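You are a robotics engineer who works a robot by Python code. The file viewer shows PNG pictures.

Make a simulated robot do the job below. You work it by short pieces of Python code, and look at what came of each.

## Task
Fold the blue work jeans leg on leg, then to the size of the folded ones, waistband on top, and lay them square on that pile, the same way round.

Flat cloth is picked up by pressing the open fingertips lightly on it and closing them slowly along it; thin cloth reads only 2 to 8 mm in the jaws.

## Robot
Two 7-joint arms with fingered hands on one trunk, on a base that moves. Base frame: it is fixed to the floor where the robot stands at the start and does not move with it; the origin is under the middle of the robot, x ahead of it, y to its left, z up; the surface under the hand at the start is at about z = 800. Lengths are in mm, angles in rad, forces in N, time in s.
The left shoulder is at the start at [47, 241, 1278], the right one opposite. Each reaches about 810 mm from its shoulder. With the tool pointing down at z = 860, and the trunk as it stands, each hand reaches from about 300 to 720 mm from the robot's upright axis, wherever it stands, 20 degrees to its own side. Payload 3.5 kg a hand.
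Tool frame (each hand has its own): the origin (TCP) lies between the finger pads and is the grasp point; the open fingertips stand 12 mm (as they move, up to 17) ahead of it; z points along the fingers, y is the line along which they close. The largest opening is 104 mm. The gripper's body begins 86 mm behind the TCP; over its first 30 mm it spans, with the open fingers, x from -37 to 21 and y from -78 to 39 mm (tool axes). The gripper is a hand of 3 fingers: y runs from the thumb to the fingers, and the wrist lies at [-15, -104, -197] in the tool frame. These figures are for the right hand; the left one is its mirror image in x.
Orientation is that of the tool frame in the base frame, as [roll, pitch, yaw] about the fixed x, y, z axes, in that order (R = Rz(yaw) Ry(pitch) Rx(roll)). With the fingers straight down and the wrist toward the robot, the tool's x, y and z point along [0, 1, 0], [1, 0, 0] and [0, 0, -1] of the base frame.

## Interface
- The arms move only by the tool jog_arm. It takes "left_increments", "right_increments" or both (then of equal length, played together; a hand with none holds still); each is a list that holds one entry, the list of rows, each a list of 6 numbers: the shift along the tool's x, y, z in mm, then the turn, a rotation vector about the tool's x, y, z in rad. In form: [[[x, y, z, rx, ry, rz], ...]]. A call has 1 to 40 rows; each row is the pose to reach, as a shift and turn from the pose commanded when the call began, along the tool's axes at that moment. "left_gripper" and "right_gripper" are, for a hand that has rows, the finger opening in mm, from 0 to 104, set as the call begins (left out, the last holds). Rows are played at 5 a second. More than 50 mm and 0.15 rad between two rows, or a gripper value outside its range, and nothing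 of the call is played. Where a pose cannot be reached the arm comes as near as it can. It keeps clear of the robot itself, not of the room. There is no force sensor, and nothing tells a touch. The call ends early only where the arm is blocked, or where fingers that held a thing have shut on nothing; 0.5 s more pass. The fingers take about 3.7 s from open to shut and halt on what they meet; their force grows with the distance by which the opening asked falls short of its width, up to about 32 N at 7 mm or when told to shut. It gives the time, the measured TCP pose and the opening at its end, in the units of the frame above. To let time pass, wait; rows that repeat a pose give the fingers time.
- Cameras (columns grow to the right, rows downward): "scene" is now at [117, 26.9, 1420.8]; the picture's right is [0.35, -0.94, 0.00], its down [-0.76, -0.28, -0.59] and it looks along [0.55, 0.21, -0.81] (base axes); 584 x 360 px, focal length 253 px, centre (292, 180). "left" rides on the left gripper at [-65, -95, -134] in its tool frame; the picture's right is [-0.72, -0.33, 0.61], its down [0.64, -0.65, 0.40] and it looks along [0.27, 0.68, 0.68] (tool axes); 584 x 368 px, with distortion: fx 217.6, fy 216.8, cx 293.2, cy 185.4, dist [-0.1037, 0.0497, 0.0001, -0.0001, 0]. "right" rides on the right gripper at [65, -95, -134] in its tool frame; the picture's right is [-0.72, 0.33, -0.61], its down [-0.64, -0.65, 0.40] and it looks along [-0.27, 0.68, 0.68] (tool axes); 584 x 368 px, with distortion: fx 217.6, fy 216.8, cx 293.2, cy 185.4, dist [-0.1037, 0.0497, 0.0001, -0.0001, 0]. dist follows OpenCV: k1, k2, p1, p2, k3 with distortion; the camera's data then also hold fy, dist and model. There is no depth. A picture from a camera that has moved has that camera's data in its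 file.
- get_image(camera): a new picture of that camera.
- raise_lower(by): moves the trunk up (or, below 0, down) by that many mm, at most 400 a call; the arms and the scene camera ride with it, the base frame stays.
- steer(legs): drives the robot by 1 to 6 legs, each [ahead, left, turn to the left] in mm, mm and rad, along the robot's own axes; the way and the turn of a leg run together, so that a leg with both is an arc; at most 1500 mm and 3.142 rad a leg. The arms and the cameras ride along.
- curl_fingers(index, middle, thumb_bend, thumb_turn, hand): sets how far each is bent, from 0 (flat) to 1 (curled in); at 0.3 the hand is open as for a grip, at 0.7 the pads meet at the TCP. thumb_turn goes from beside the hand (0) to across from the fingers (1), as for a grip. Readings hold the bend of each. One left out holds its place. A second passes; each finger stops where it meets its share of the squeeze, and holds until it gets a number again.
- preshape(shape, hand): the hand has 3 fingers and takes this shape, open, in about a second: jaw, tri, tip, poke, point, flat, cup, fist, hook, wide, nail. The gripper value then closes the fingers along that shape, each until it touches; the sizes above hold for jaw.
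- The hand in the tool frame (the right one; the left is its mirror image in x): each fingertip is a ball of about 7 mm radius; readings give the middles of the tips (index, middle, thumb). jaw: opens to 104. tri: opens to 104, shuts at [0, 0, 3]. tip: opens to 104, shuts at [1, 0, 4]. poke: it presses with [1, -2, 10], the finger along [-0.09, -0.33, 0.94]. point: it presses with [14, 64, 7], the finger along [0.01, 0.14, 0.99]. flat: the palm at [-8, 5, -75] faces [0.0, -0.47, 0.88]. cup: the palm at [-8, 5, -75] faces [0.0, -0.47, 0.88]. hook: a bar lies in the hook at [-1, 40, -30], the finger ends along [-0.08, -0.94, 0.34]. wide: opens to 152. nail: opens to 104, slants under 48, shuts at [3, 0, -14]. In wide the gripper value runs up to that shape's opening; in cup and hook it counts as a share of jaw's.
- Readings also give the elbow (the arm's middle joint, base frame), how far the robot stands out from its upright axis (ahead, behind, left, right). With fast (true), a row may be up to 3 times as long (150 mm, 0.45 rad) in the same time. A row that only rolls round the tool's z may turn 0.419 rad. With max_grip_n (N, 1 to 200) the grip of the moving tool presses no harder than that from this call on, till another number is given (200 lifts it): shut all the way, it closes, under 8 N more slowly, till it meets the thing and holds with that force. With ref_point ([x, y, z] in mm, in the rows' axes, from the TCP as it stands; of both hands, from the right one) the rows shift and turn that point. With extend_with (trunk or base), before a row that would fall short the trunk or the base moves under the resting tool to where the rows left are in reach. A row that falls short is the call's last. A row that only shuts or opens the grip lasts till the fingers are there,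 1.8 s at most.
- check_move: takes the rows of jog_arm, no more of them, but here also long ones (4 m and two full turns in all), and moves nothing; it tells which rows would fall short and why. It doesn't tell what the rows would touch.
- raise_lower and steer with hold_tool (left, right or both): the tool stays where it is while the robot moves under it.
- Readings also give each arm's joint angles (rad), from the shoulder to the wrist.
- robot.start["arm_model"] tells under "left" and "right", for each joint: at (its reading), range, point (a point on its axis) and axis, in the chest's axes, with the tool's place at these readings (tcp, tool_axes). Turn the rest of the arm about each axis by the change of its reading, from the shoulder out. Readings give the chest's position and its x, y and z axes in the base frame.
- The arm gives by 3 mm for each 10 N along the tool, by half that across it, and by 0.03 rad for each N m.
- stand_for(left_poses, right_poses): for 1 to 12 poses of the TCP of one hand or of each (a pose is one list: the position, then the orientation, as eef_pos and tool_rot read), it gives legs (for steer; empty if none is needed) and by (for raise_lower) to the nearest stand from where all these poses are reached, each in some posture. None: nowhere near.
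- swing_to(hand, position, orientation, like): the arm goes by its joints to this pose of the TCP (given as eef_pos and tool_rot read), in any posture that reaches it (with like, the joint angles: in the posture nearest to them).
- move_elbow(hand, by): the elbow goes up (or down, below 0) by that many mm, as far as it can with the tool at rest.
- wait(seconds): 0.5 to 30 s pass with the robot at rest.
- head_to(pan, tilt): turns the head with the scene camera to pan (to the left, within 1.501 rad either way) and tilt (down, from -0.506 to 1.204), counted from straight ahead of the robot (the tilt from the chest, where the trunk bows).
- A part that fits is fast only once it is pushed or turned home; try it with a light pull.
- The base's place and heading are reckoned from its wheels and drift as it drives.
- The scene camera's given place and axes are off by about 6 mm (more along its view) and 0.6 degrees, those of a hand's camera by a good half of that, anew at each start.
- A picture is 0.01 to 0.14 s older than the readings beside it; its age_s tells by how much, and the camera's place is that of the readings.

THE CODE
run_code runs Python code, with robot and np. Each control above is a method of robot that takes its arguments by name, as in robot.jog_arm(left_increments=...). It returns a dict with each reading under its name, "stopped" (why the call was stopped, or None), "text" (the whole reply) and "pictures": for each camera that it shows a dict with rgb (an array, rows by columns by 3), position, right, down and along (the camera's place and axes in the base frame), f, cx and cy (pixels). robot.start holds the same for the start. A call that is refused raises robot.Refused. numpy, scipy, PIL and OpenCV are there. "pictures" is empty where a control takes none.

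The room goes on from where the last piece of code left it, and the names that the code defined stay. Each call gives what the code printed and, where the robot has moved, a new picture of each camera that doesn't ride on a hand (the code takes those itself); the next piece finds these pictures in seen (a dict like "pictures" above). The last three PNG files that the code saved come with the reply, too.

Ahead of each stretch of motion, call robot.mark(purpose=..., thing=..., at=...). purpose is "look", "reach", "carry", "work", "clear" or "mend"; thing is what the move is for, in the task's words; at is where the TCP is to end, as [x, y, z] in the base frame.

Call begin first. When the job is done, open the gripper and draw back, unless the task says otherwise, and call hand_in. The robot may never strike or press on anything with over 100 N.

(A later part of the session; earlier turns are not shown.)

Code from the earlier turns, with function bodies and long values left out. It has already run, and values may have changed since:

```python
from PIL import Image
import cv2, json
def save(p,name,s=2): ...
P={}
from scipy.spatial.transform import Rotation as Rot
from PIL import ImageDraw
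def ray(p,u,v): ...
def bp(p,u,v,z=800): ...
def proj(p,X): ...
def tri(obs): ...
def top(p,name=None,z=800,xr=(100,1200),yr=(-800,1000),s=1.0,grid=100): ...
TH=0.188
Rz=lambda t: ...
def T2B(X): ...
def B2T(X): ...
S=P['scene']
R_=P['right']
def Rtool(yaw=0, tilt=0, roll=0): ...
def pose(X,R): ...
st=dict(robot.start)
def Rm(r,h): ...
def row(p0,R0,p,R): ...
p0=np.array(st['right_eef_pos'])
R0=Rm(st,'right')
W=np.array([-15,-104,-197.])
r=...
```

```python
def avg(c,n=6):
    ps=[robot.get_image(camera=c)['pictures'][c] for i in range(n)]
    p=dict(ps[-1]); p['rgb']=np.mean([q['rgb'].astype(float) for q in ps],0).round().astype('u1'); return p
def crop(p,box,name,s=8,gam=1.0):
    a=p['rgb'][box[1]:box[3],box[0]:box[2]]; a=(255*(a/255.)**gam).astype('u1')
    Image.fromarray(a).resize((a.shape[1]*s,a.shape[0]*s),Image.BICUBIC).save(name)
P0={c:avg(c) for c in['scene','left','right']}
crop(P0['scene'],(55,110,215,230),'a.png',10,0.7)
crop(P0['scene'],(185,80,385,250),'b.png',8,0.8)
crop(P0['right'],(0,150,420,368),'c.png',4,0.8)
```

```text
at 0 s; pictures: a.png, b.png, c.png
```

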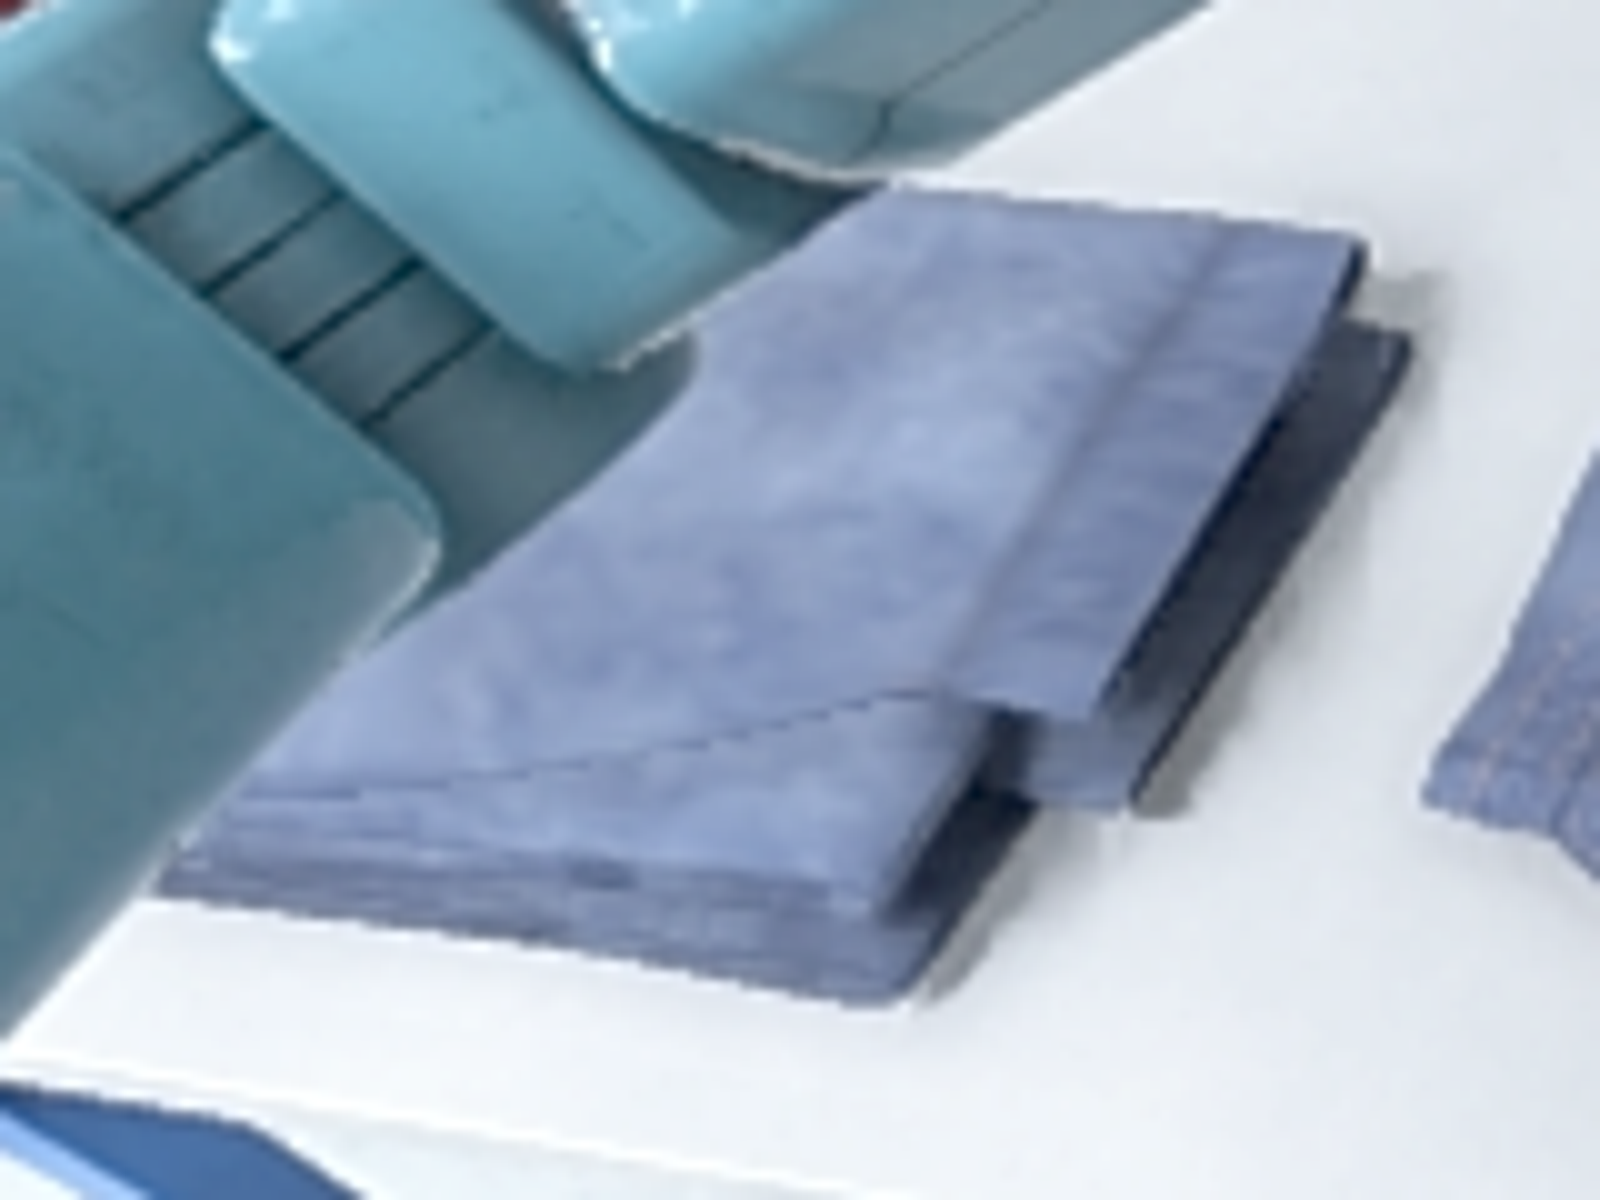

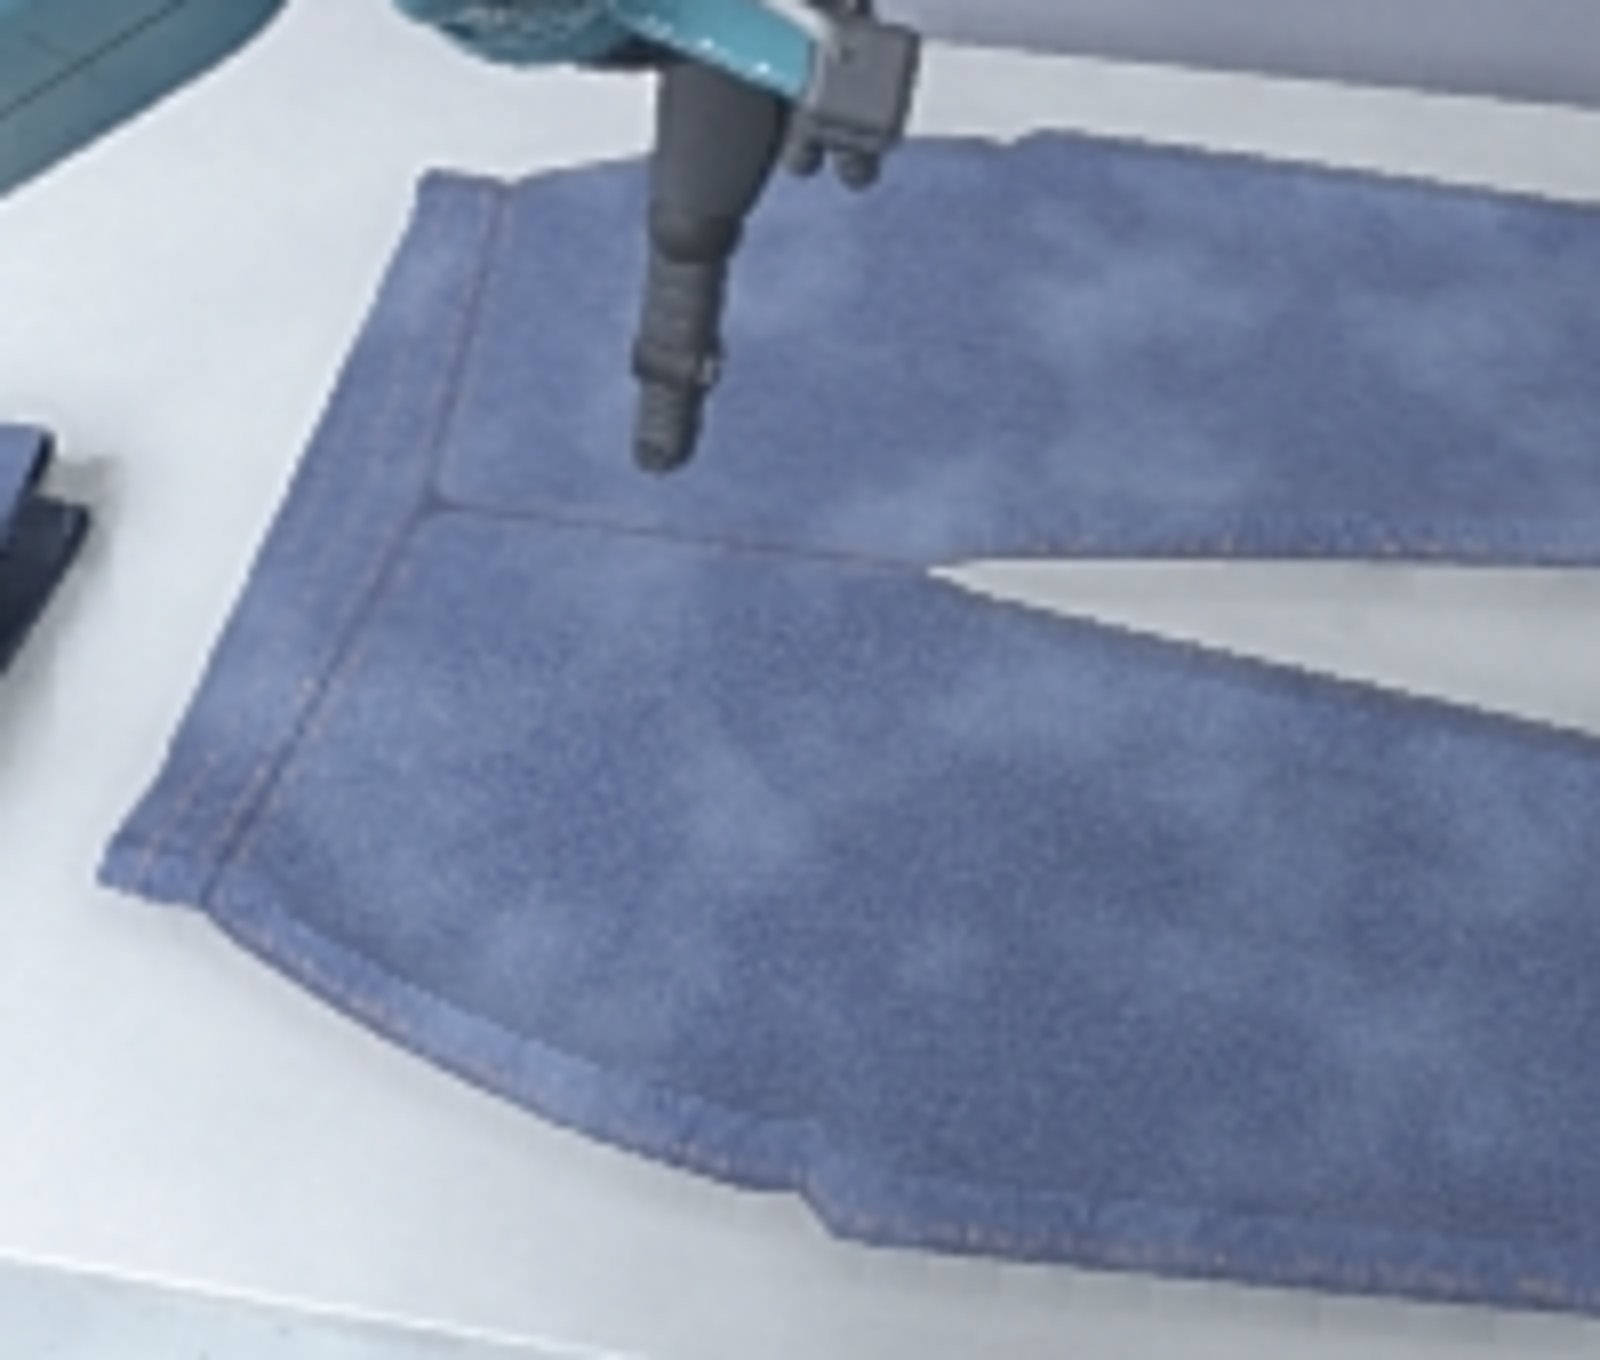

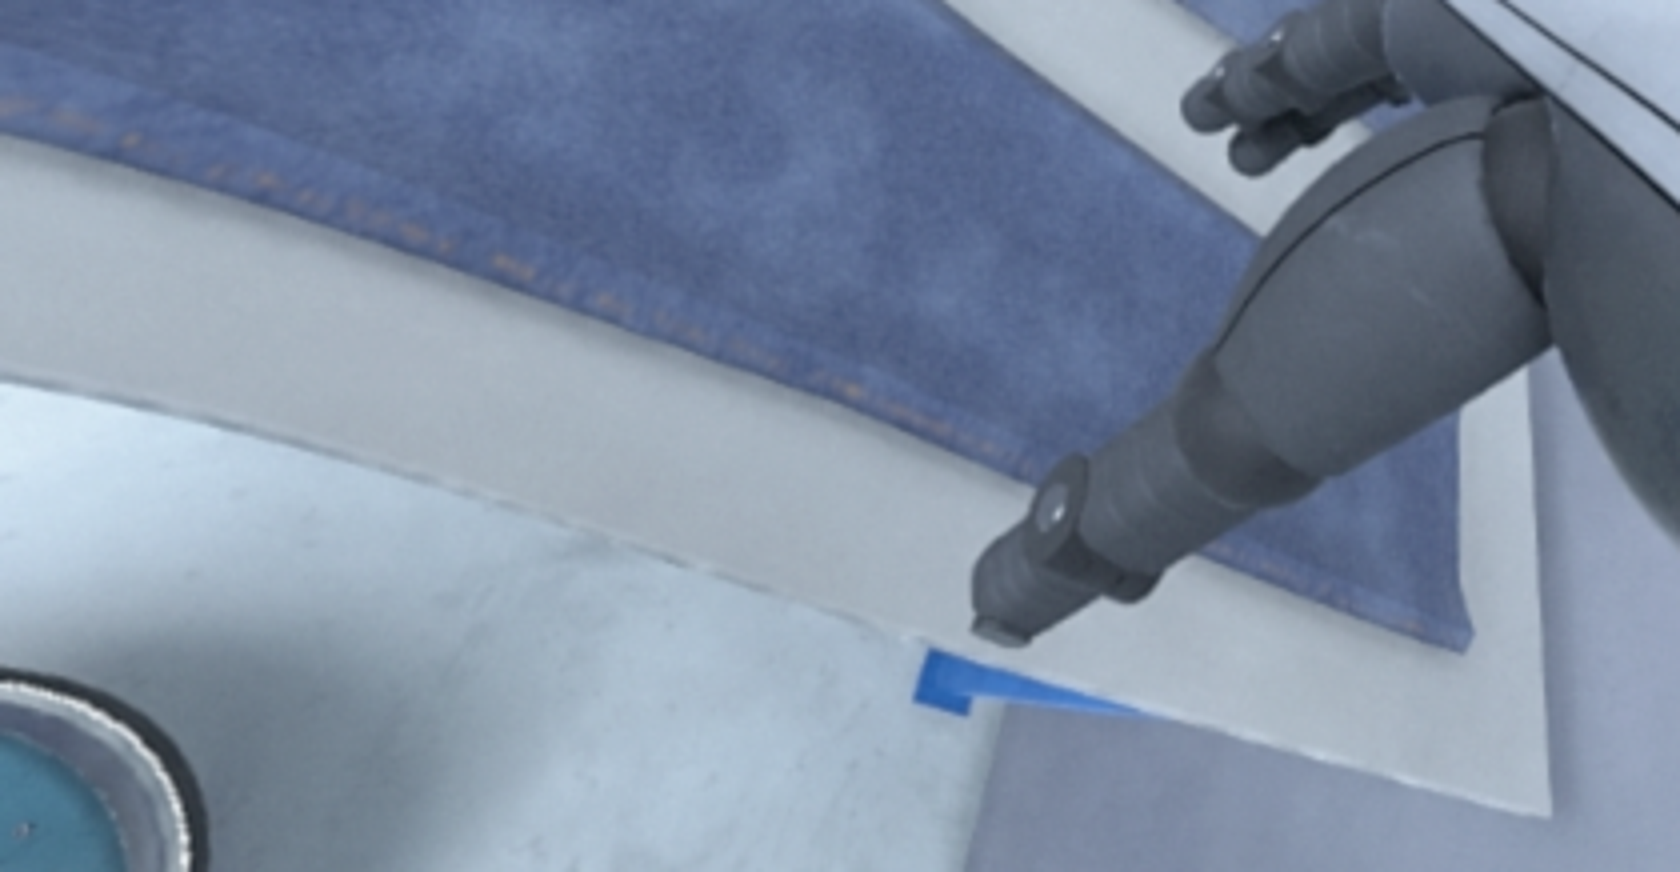

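```python
from scipy.optimize import least_squares
AM=robot.start['arm_model']
def fk(h,q):
    m=AM[h];R=np.eye(3);t=np.zeros(3);pts=[]
    for i in range(7):
        ax=np.array(m['axis'][i]);ax=ax/np.linalg.norm(ax);p=np.array(m['point'][i])
        pts.append(R@p+t)
        Ri=Rot.from_rotvec(ax*(q[i]-m['at'][i])).as_matrix()
        t=t+R@(p-Ri@p);R=R@Ri
    return R@np.array(m['tcp'])+t,R@np.array(m['tool_axes']).T,pts
def ik(h,X,R,cp,cR,q0=None):
    m=AM[h];rg=np.array(m['range']);q0=np.array(m['at'] if q0 is None else q0)
    Xc=cR.T@(X-cp);Rc=cR.T@R
    def f(q):
        p,Q,_=fk(h,q);return np.r_[p-Xc,200*Rot.from_matrix(Q@Rc.T).as_rotvec(),0.7*(q-q0)]
    s=least_squares(f,np.clip(q0,rg[:,0]+.04,rg[:,1]-.04),bounds=(rg[:,0]+.03,rg[:,1]-.03))
    p,Q,pts=fk(h,s.x)
    return s.x,np.linalg.norm(s.fun[:6]),cR@pts[3]+cp
def Rh(h,yaw=0,tilt=0,lean=0):
    """table frame -> base; yaw>0 turns outward; tilt about tool x (wrist toward thumb side); lean about closing axis (wrist to the outer side)"""
    sg=1 if h=='left' else -1
    R0=np.array([[0,1,0],[1,0,0],[0,0,-1.]]).T
    return Rz(TH+sg*yaw)@Rot.from_euler('y',-tilt).as_matrix()@Rot.from_euler('x',-sg*lean).as_matrix()@R0
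def chest_guess(a0,b0,hd,x=145,z=980,pit=0.4):
    cR=Rz(TH+hd)@Rot.from_euler('y',pit).as_matrix()
    return T2B([a0,b0,0])+Rz(TH+hd)@np.array([x,0,z]),cR
np.set_printoptions(precision=2,suppress=True)
for a0 in (80,100):
  cp,cR=chest_guess(a0,-235,0.1)
  for h,X in(('right',[925,-685,815]),('left',[875,280,815])):
    for yaw,lean in((0.35,-0.15),(0.8,0.0),(0.8,0.2),(0.8,0.35),(1.1,0.3)):
        R=Rh(h,yaw,0,lean);w=T2B(X)+R@(W*[1 if h=='right' else -1,1,1])
        sh=cp+cR@np.array([20,240.5*(1 if h=='left' else -1),0])
        q,e,el=ik(h,T2B(X),R,cp,cR)
        print(a0,h,yaw,lean,'d=%.0f'%np.linalg.norm(w-sh),'err %.1f'%e,q,B2T(el).round())
```

```text
80 right 0.35 -0.15 d=594 err 7.7 [ 1.95  0.46 -0.62  0.2   0.42 -1.06  0.1 ] [ 555. -549.  991.]
80 right 0.8 0.0 d=599 err 11.1 [ 1.96  0.44 -0.66  0.2   0.3  -1.14  0.64] [ 557. -541.  991.]
80 right 0.8 0.2 d=580 err 0.1 [ 1.85  0.54 -0.56  0.4   0.41 -1.16  0.68] [ 547. -573.  965.]
80 right 0.8 0.35 d=568 err 0.0 [ 1.69  0.64 -0.43  0.66  0.48 -1.19  0.74] [ 530. -602.  929.]
80 right 1.1 0.3 d=572 err 0.0 [ 1.76  0.56 -0.54  0.59  0.27 -1.28  1.1 ] [ 543. -578.  941.]
80 left 0.35 -0.15 d=603 err 13.8 [ 1.97  0.33 -0.86  0.2   0.67 -1.01  0.07] [502. 126. 990.]
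80 left 0.8 0.0 d=607 err 16.6 [ 1.97  0.31 -0.93  0.2   0.57 -1.09  0.62] [505. 119. 989.]
80 left 0.8 0.2 d=590 err 4.7 [ 1.96  0.36 -0.78  0.2   0.63 -1.03  0.59] [499. 135. 988.]
80 left 0.8 0.35 d=579 err 0.0 [ 1.83  0.47 -0.66  0.45  0.67 -1.07  0.66] [483. 169. 957.]
80 left 1.1 0.3 d=581 err 0.1 [ 1.88  0.39 -0.79  0.39  0.47 -1.15  1.05] [495. 144. 967.]
100 right 0.35 -0.15 d=575 err 0.0 [ 1.82  0.57 -0.6   0.53  0.45 -1.24  0.17] [ 563. -580.  956.]
100 right 0.8 0.0 d=580 err 0.1 [ 1.87  0.51 -0.65  0.41  0.32 -1.29  0.67] [ 571. -562.  969.]
100 right 0.8 0.2 d=561 err 0.0 [ 1.68  0.64 -0.48  0.75  0.41 -1.32  0.75] [ 549. -602.  926.]
100 right 0.8 0.35 d=549 err 0.0 [ 1.57  0.7  -0.37  0.89  0.49 -1.28  0.8 ] [ 533. -620.  904.]
100 right 1.1 0.3 d=553 err 0.0 [ 1.63  0.63 -0.47  0.84  0.27 -1.41  1.12] [ 548. -599.  913.]
100 left 0.35 -0.15 d=584 err 0.7 [ 1.97  0.34 -0.81  0.22  0.64 -1.08  0.05] [520. 132. 991.]
100 left 0.8 0.0 d=588 err 3.3 [ 1.98  0.31 -0.87  0.2   0.53 -1.14  0.6 ] [524. 122. 992.]
100 left 0.8 0.2 d=571 err 0.0 [ 1.8   0.5  -0.71  0.6   0.58 -1.22  0.7 ] [498. 175. 948.]
100 left 0.8 0.35 d=561 err 0.0 [ 1.7   0.58 -0.61  0.76  0.64 -1.19  0.75] [481. 196. 925.]
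100 left 1.1 0.3 d=562 err 0.0 [ 1.74  0.51 -0.7   0.74  0.43 -1.31  1.11] [495. 178. 932.]
at 0 s; pictures: none, as the robot has not moved
```

```python
from scipy.spatial.transform import Slerp
CMD={h:(np.array(st[h+'_eef_pos']),Rm(st,h)) for h in('left','right')}
def sync(r,hs=('left','right')):
    for h in hs: CMD[h]=(np.array(r[h+'_eef_pos']),Rm(r,h))
def show(r):
    global st
    st=r
    print('t',r['time_s'],'stopped',r['stopped'])
    for h in('left','right'):
        p=np.array(r[h+'_eef_pos'])
        print(' ',h,'T',B2T(p).round(1),'d_cmd',B2T(p-CMD[h][0]).round(1),'rot err %.3f'%Rot.from_matrix(Rm(r,h).T@CMD[h][1]).magnitude(),'w',r[h+'_width'],'elbowT',B2T(r[h+'_elbow']).round(),'q',r[h+'_joint angles'])
    xy=r['robot x, y, heading'];print('  baseT',B2T([xy[0],xy[1],0])[:2],'hd %.3f'%(xy[2]-TH),'trunk',r['trunk travel left (down, up)'],'chestT',B2T(r['chest position']),'pitch %.3f'%np.arcsin(-r['chest axes'][0][2]),'out',r['stands out'])
def path(h,wps,n,ease=True,smooth=True):
    """wps: list of (pos base,R); n poses along it"""
    ps=np.array([CMD[h][0]]+[w[0] for w in wps]);Rs=Rot.from_matrix([CMD[h][1]]+[w[1] for w in wps])
    d=np.maximum(np.linalg.norm(np.diff(ps,axis=0),axis=1),250*(Rs[:-1].inv()*Rs[1:]).magnitude())+1e-3
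    s=np.r_[0,np.cumsum(d)]/d.sum();s[-1]=1
    t=np.arange(1,n+1)/n
    if ease: t=0.45*t+0.55*(0.5-0.5*np.cos(np.pi*t))
    t=np.clip(t,0,1)
    if smooth and len(ps)>2:
        from scipy.interpolate import PchipInterpolator
        Pp=PchipInterpolator(s,ps)(t)
    else: Pp=np.stack([np.interp(t,s,ps[:,k]) for k in range(3)],1)
    return list(zip(Pp,Slerp(s,Rs)(t).as_matrix()))
def play(left=None,right=None,lg=None,rg=None,check=False,quiet=False,**kw):
    a={}
    for h,L,g in(('left',left,lg),('right',right,rg)):
        if L is not None:
            a[h+'_increments']=[[[float(v) for v in row(*CMD[h],p,R)] for p,R in L]]
            if g is not None and not check: a[h+'_gripper']=g
    if check:
        r=robot.check_move(**a);print(r['text']);return r
    r=robot.jog_arm(**a,**kw)
    for h,L in(('left',left),('right',right)):
        if L is not None:
            if r['stopped']: sync(r,[h])
            else: CMD[h]=(np.array(L[-1][0]),L[-1][1])
    if r['stopped']: print(r['text'])
    if not quiet: show(r)
    return r
# orientation relative to the robot as it will be after turning by TH+0.1
back=Rz(-(TH+0.1))
RL=Rh('left',0.8,0,0.2);RR=Rh('right',0.8,0,0.2)
Lp=path('left',[(np.array([620,400,925.]),back@RL)],10);Rp=path('right',[(np.array([590,-480,925.]),back@RR)],10)
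r=play(Lp,Rp,check=True)
cR=Rot.from_euler('y',0.4).as_matrix()
for h,L in(('left',Lp),('right',Rp)): print(ik(h,*L[-1],np.array([145,0,980.]),cR))
```

```text
every row is in reach
left fingertips at the last pose, as now bent (base frame): [[669.0, 433.0, 924.0], [659.0, 446.0, 919.0], [575.0, 362.0, 923.0]]
right fingertips at the last pose, as now bent (base frame): [[631.0, -522.0, 923.0], [618.0, -533.0, 919.0], [553.0, -434.0, 923.0]]
(array([ 1.52,  0.95, -0.41,  1.86,  0.83, -1.98,  1.08]), np.float64(0.002405589792119638), array([340.67, 479.5 , 915.21]))
(array([ 1.39,  1.1 , -0.27,  1.83,  0.81, -1.98,  1.09]), np.float64(0.0057457924551682), array([ 299.83, -505.21,  916.63]))
at 0 s; pictures: scene
```

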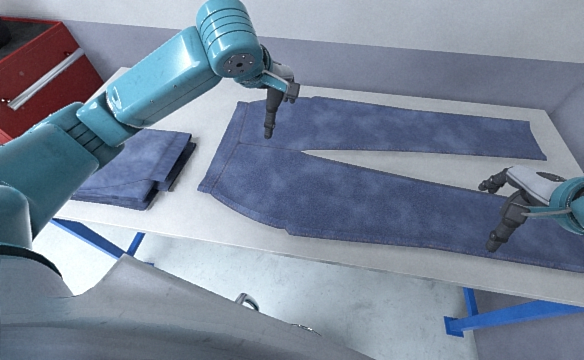

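```python
robot.mark(purpose='reach',thing='far leg of the blue work jeans',at=[float(v) for v in T2B([925,-685,812])])
Lp=path('left',[(np.array([630,400,905.]),back@RL)],10);Rp=path('right',[(np.array([600,-480,905.]),back@RR)],10)
r=play(Lp,Rp,lg=64,rg=64)
P1={c:avg(c,3) for c in['scene','left','right']}
print(r['left_fingertips'],r['right_fingertips'])
save(P1['scene'],'a.png',3);save(P1['left'],'b.png');save(P1['right'],'c.png')
r=robot.raise_lower(by=-290,hold_tool='both');show(r);print(r['text'])
```

```text
t 2.5 stopped None
  left T [693.6 275.5 906. ] d_cmd [-0.   0.3  1. ] rot err 0.002 w 65.6 elbowT [ 309.  354. 1109.] q [0.826, 0.632, -0.63, 1.141, 0.414, -1.063, 1.066]
  right T [ 499.  -583.8  905.1] d_cmd [-0.7 -0.2  0.1] rot err 0.005 w 66.0 elbowT [ 133. -445. 1092.] q [0.696, 0.634, -0.33, 1.15, 0.278, -1.136, 1.04]
  baseT [-2.08  0.29] hd -0.187 trunk [-374.0, 380.0] chestT [  26.62   -5.06 1279.7 ] pitch 0.076 out [680.0, 240.0, 480.0, 550.0]
[[-6.4, 39.5, 4.0], [10.6, 38.8, 3.8], [0.0, -39.7, 2.6]] [[6.4, 38.9, 3.8], [-10.7, 39.9, 3.6], [1.1, -40.1, 4.1]]
t 7.6 stopped None
  left T [693.5 274.9 906.1] d_cmd [-0.2 -0.3  1.1] rot err 0.005 w 65.6 elbowT [413. 400. 908.] q [1.417, 0.902, -0.412, 1.801, 0.738, -1.897, 1.051]
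  right T [ 499.1 -583.7  905.6] d_cmd [-0.6  0.   0.6] rot err 0.005 w 66.0 elbowT [ 214. -529.  891.] q [1.265, 0.934, -0.15, 1.784, 0.6, -1.977, 0.979]
  baseT [-2.08  0.29] hd -0.187 trunk [-84.0, 670.0] chestT [127.61 -24.28 989.8 ] pitch 0.369 out [680.0, 240.0, 550.0, 550.0]
time_s: 7.6
left_eef_pos: [629.9, 399.7, 906.1]
left_tool_rot: [3.138, 0.199, 2.266]
left_width: 65.6
left_shape: jaw
left_bend: [0.45, 0.45, 0.45, 0.99]
left_fingertips: [[-6.4, 39.5, 4.0], [10.6, 38.8, 3.8], [0.0, -39.7, 2.6]]
left_joint angles: [1.417, 0.902, -0.412, 1.801, 0.738, -1.897, 1.051]
left_elbow: [331.0, 470.0, 908.0]
right_eef_pos: [599.4, -480.1, 905.6]
right_tool_rot: [3.14, -0.195, 0.671]
right_width: 66.0
right_shape: jaw
right_bend: [0.45, 0.45, 0.44, 1.0]
right_fingertips: [[6.4, 38.9, 3.8], [-10.7, 39.9, 3.6], [1.1, -40.1, 4.1]]
right_joint angles: [1.265, 0.934, -0.15, 1.784, 0.6, -1.977, 0.979]
right_elbow: [309.0, -480.0, 891.0]
trunk travel left (down, up): [-84.0, 670.0]
robot x, y, heading: [-2.1, -0.1, 0.001]
stands out: [680.0, 240.0, 550.0, 550.0]
chest position: [129.9, 0.0, 989.8]
chest axes: [[0.9327, 0.0, -0.3605], [0.0, 1.0, 0.0], [0.3605, 0.0, 0.9327]]
head pan, tilt: [0.36, 0.942]
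at 8 s; pictures: scene, a.png, b.png, c.png
```

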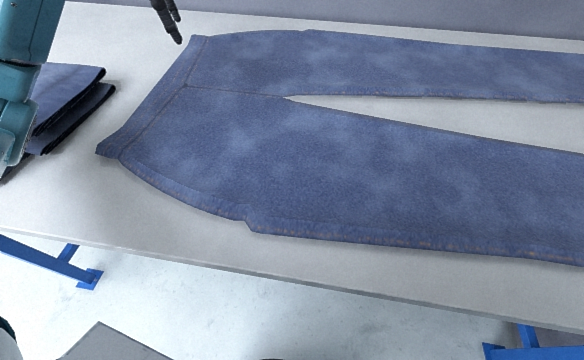

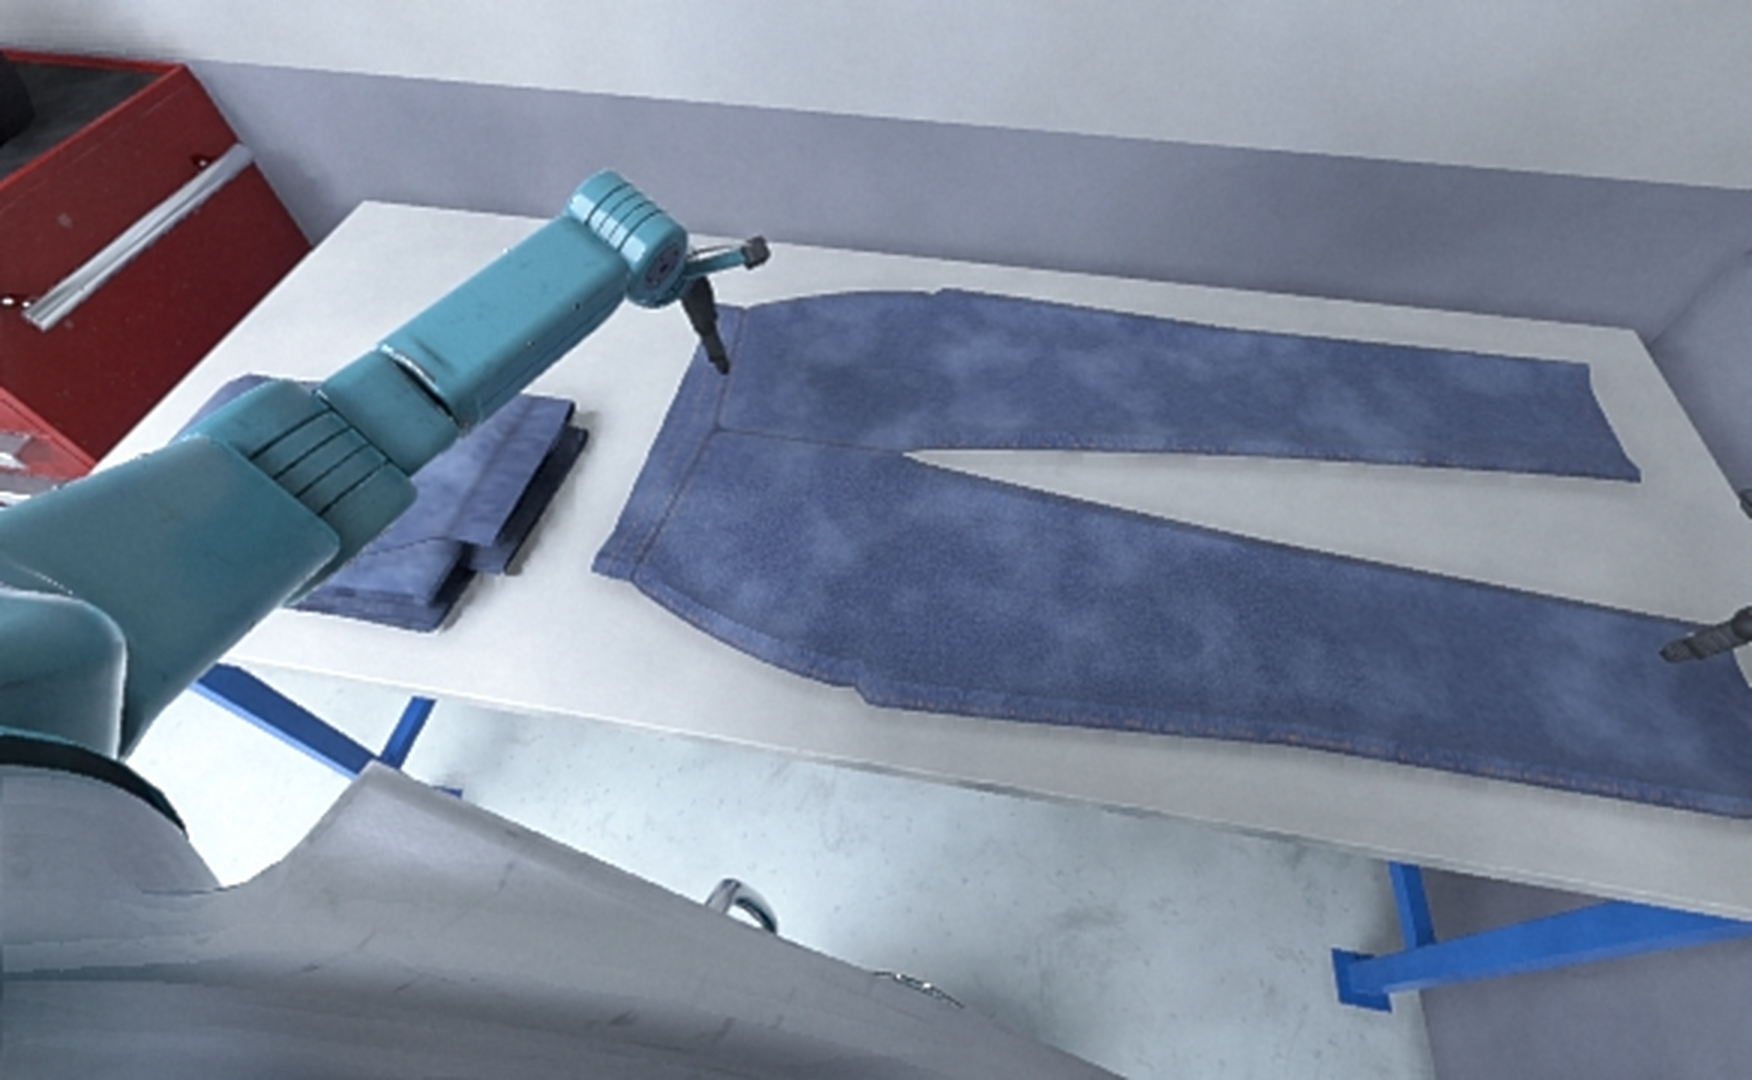

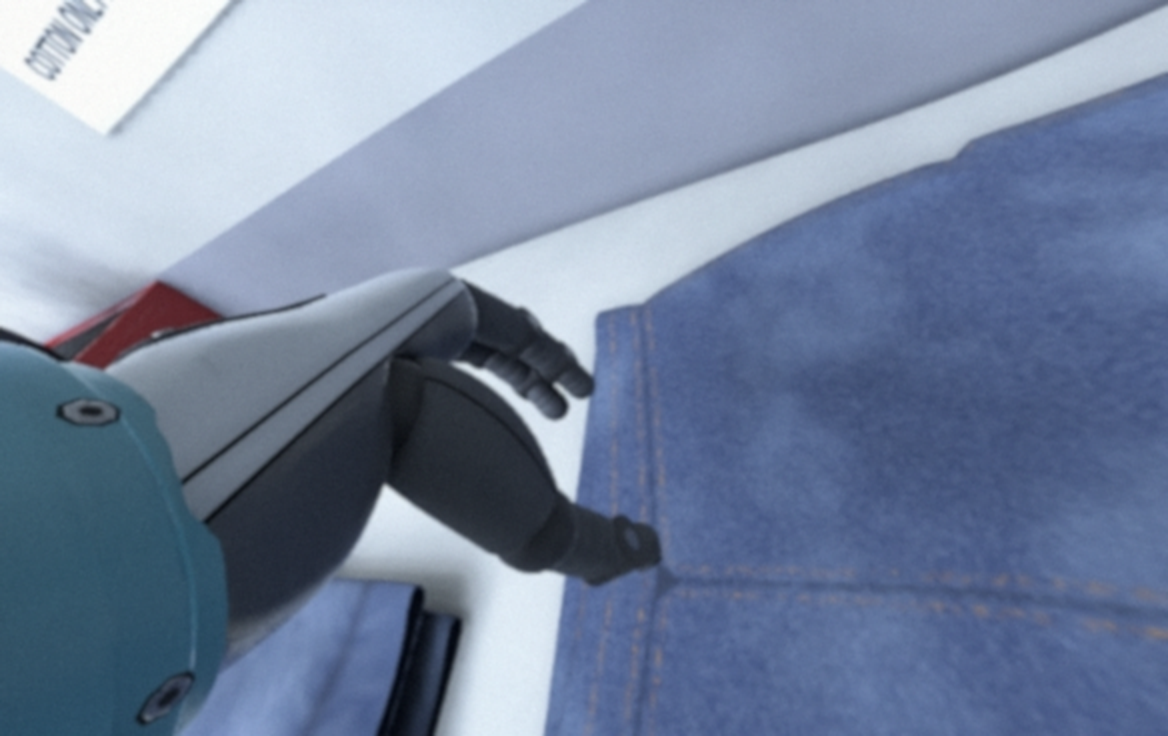

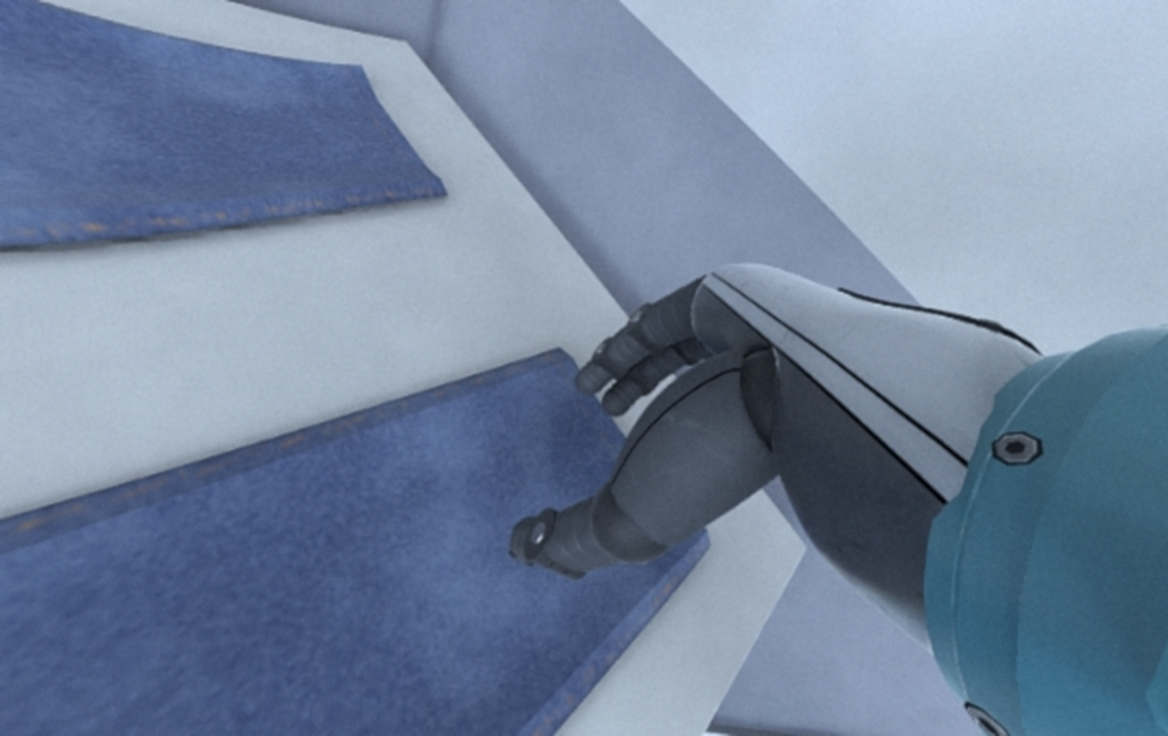

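```python
sync(r)
P2={c:avg(c,3) for c in['scene']}
print({k:v for k,v in P2['scene'].items() if k!='rgb'})
save(P2['scene'],'a.png',3)
for p,rr,uv in((P0['scene'],robot.start,(374/3,761/3)),(P2['scene'],r,(100,322))):
    cR=np.array(rr['chest axes']).T;o,d=ray(p,*uv);o=cR.T@(o-rr['chest position']);d=cR.T@d
    print(o,d,[o+d*t for t in(150,200,250,300,400)])
```

```text
{'position': array([ 248.7,   26.9, 1121.3]), 'right': array([ 0.35, -0.94, -0.  ]), 'down': array([-0.76, -0.28, -0.59]), 'along': array([ 0.55,  0.21, -0.81]), 'f': 252.8, 'cx': 292.0, 'cy': 180.0, 'age_s': 0.113}
[ 78.62  26.9  147.5 ] [ 0.14  0.6  -0.79] [array([ 99.48, 117.27,  29.61]), array([106.44, 147.39,  -9.69]), array([113.39, 177.51, -48.98]), array([120.35, 207.64, -88.28]), array([ 134.26,  267.88, -166.87])]
[ 63.4   26.9  165.48] [ 0.2   0.55 -0.81] [array([ 93.77, 109.57,  44.06]), array([103.89, 137.12,   3.59]), array([114.01, 164.68, -36.89]), array([124.14, 192.23, -77.36]), array([ 144.38,  247.34, -158.3 ])]
at 8 s; pictures: a.png
```

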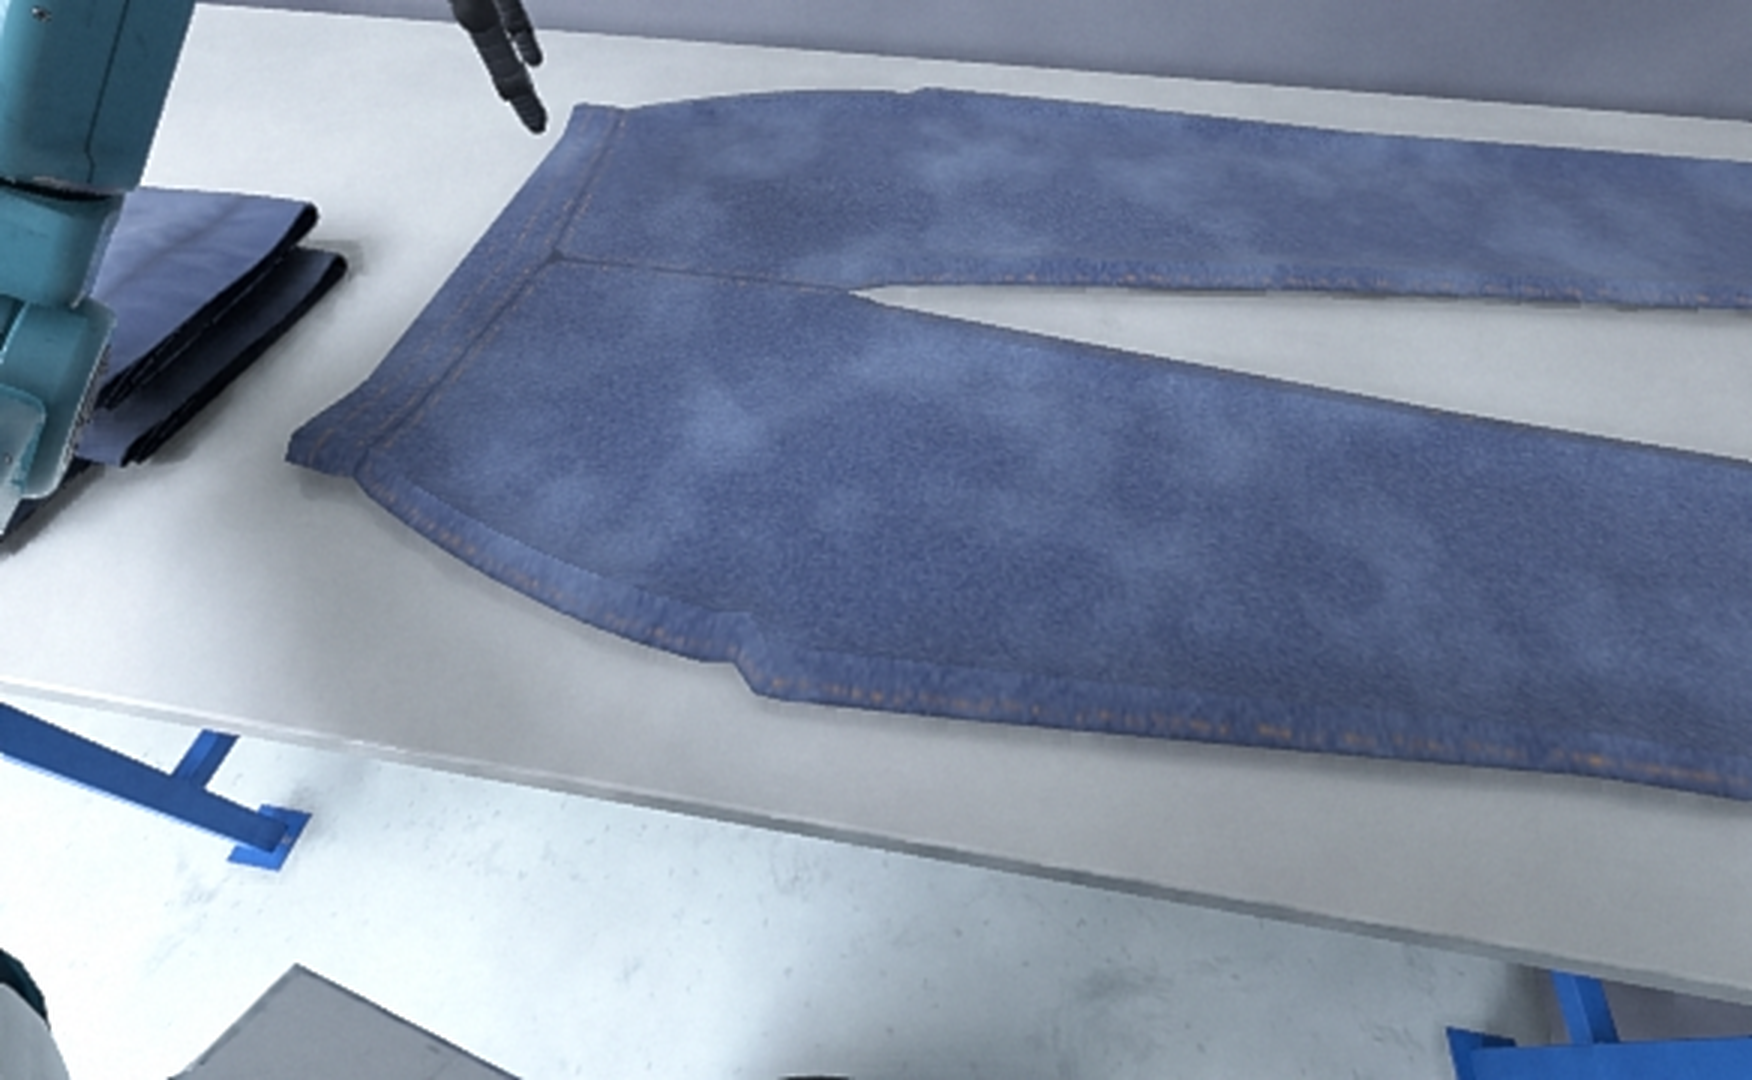

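```python
V={'S0':(P0['scene'],'scene',3),'S2':(P2['scene'],'scene',3),'L0':(P0['left'],'left',2),'L1':(P1['left'],'left',2),'R0':(P0['right'],'right',2),'R1':(P1['right'],'right',2)}
OB={'crotch':dict(S0=(903,454),S2=(848,292),L0=(702,410),R0=(175,63)),
'junc':dict(S0=(718,429),S2=(556,259),L1=(668,580)),
'wfar':dict(S0=(714,305),S2=(575,103),L1=(598,316)),
'wfar2':dict(S0=(746,308),S2=(625,108),L1=(645,304)),
'nfar':dict(S0=(945,290),S2=(925,88),L0=(585,292),L1=(970,141)),
'nnear':dict(S0=(868,703),S2=(757,693),L0=(1042,692)),
'nnear2':dict(S0=(855,686),S2=(733,662),L0=(992,681)),
'hfo':dict(S0=(1588,365),R1=(363,66)),'hfi':dict(S0=(1641,481),R1=(447,197)),
'tfr':dict(S0=(1635,329),R1=(407,41)),'wnear':dict(S0=(593,570),S2=(287,459)),
'p1':dict(S0=(574,401),S2=(312,202),L0=(476,648),L1=(420,587)),'p2':dict(S0=(588,430),S2=(343,255),L0=(507,654),L1=(460,617)),
'hni':dict(S0=(1729,622),R1=(560,348)),'hno':dict(R0=(733,626),R1=(708,545))}
CAL={c:np.zeros(6) for c in('scene','left','right')}
def cal(p,c,v=None):
    v=CAL[c] if v is None else v
    A=np.array([p['right'],p['down'],p['along']]).T
    U,_,Vt=np.linalg.svd(A);A=U@Vt
    q=dict(p);q['position']=np.array(p['position'])+A@v[:3];B=A@Rot.from_rotvec(v[3:]).as_matrix()
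    q['right'],q['down'],q['along']=B.T;return q
def BA():
    names=list(OB)
    X0=np.array([tri([(V[k][0],u/V[k][2],v/V[k][2]) for k,(u,v) in OB[n].items()])[0] for n in names])
    cs=['scene','left','right']
    def f(x):
        C={c:x[6*i:6*i+6] for i,c in enumerate(cs)};Q={k:cal(V[k][0],V[k][1],C[V[k][1]]) for k in V};res=[]
        for j,n in enumerate(names):
            for k,uv in OB[n].items(): res+=list((np.array(proj(Q[k],x[18+3*j:21+3*j]))-np.array(uv)/V[k][2])/0.6)
        for c,s in zip(cs,(1,.55,.55)): res+=list(C[c]/(s*np.array([4,4,7,.007,.007,.007])))
        return np.array(res,float)
    s=least_squares(f,np.r_[np.zeros(18),X0.ravel()],loss='soft_l1',x_scale=np.r_[np.tile([1,1,1,.002,.002,.002],3),np.ones(X0.size)])
    for i,c in enumerate(cs): CAL[c]=s.x[6*i:6*i+6];print(c,CAL[c][:3],np.degrees(CAL[c][3:]))
    print('rms',np.sqrt(np.mean(s.fun[:-18]**2))*.6)
    PT={n:s.x[18+3*j:21+3*j] for j,n in enumerate(names)}
    for n in names: print(n,B2T(PT[n]).round(1))
    return PT
PT=BA()
def topT(p,name=None,z=803,xr=(250,1100),yr=(-850,1000),s=0.95,grid=100,marks=(),gam=1.0):
    xs=np.arange(xr[1],xr[0],-1/s); ys=np.arange(yr[1],yr[0],-1/s)
    Y,X=np.meshgrid(ys,xs)
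    u,v=proj(p,np.stack([X,Y,np.full_like(X,z)],-1)@Rz(TH).T)
    im=cv2.remap(p['rgb'],(u-.5).astype('f4'),(v-.5).astype('f4'),cv2.INTER_CUBIC)
    im=(255*(im/255.)**gam).astype('u1')
    I=Image.fromarray(im); d=ImageDraw.Draw(I,'RGBA')
    if grid:
        for x in range(int(np.ceil(xr[0]/grid))*grid,int(xr[1]),grid):
            r=(xr[1]-x)*s; d.line([(0,r),(I.width,r)],fill=(255,255,0,70)); d.text((2,r),str(x),fill=(255,0,0))
        for y in range(int(np.ceil(yr[0]/grid))*grid,int(yr[1]),grid):
            c=(yr[1]-y)*s; d.line([(c,0),(c,I.height)],fill=(255,255,0,70)); d.text((c+2,2),str(y),fill=(255,0,0))
    for m in marks:
        c,r=(yr[1]-m[1])*s,(xr[1]-m[0])*s;d.ellipse([c-3,r-3,c+3,r+3],outline=(255,0,0))
    if name: I.save(name)
    return I
topT(cal(P1['scene'],'scene'),'a.png');topT(cal(P2['scene'],'scene'),'b.png');
```

```text
scene [-2.62  5.43  0.48] [-0.6  -0.07 -0.08]
left [-0.42 -1.22  0.43] [-0.05 -0.33 -0.16]
right [0.6  0.07 0.69] [-0.01 -0.14 -0.28]
rms 0.346548069877844
crotch [671.2  73.1 794.9]
junc [664.1 281.1 801.8]
wfar [865.  347.3 809.1]
wfar2 [869.2 306.3 806.2]
nfar [965.4  62.4 797. ]
nnear [376.3  59.8 797.2]
nnear2 [388.8  74.2 799. ]
hfo [ 936.4 -702.1  811.2]
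hfi [ 766.5 -707.   794.6]
tfr [1033.7 -799.   796.8]
wnear [458.4 340.7 810.7]
p1 [643.4 426.9 840.8]
p2 [630.7 416.  810.7]
hni [ 576.1 -687.7  820.7]
hno [ 402.6 -696.4  814.3]
at 8 s; pictures: a.png, b.png
```

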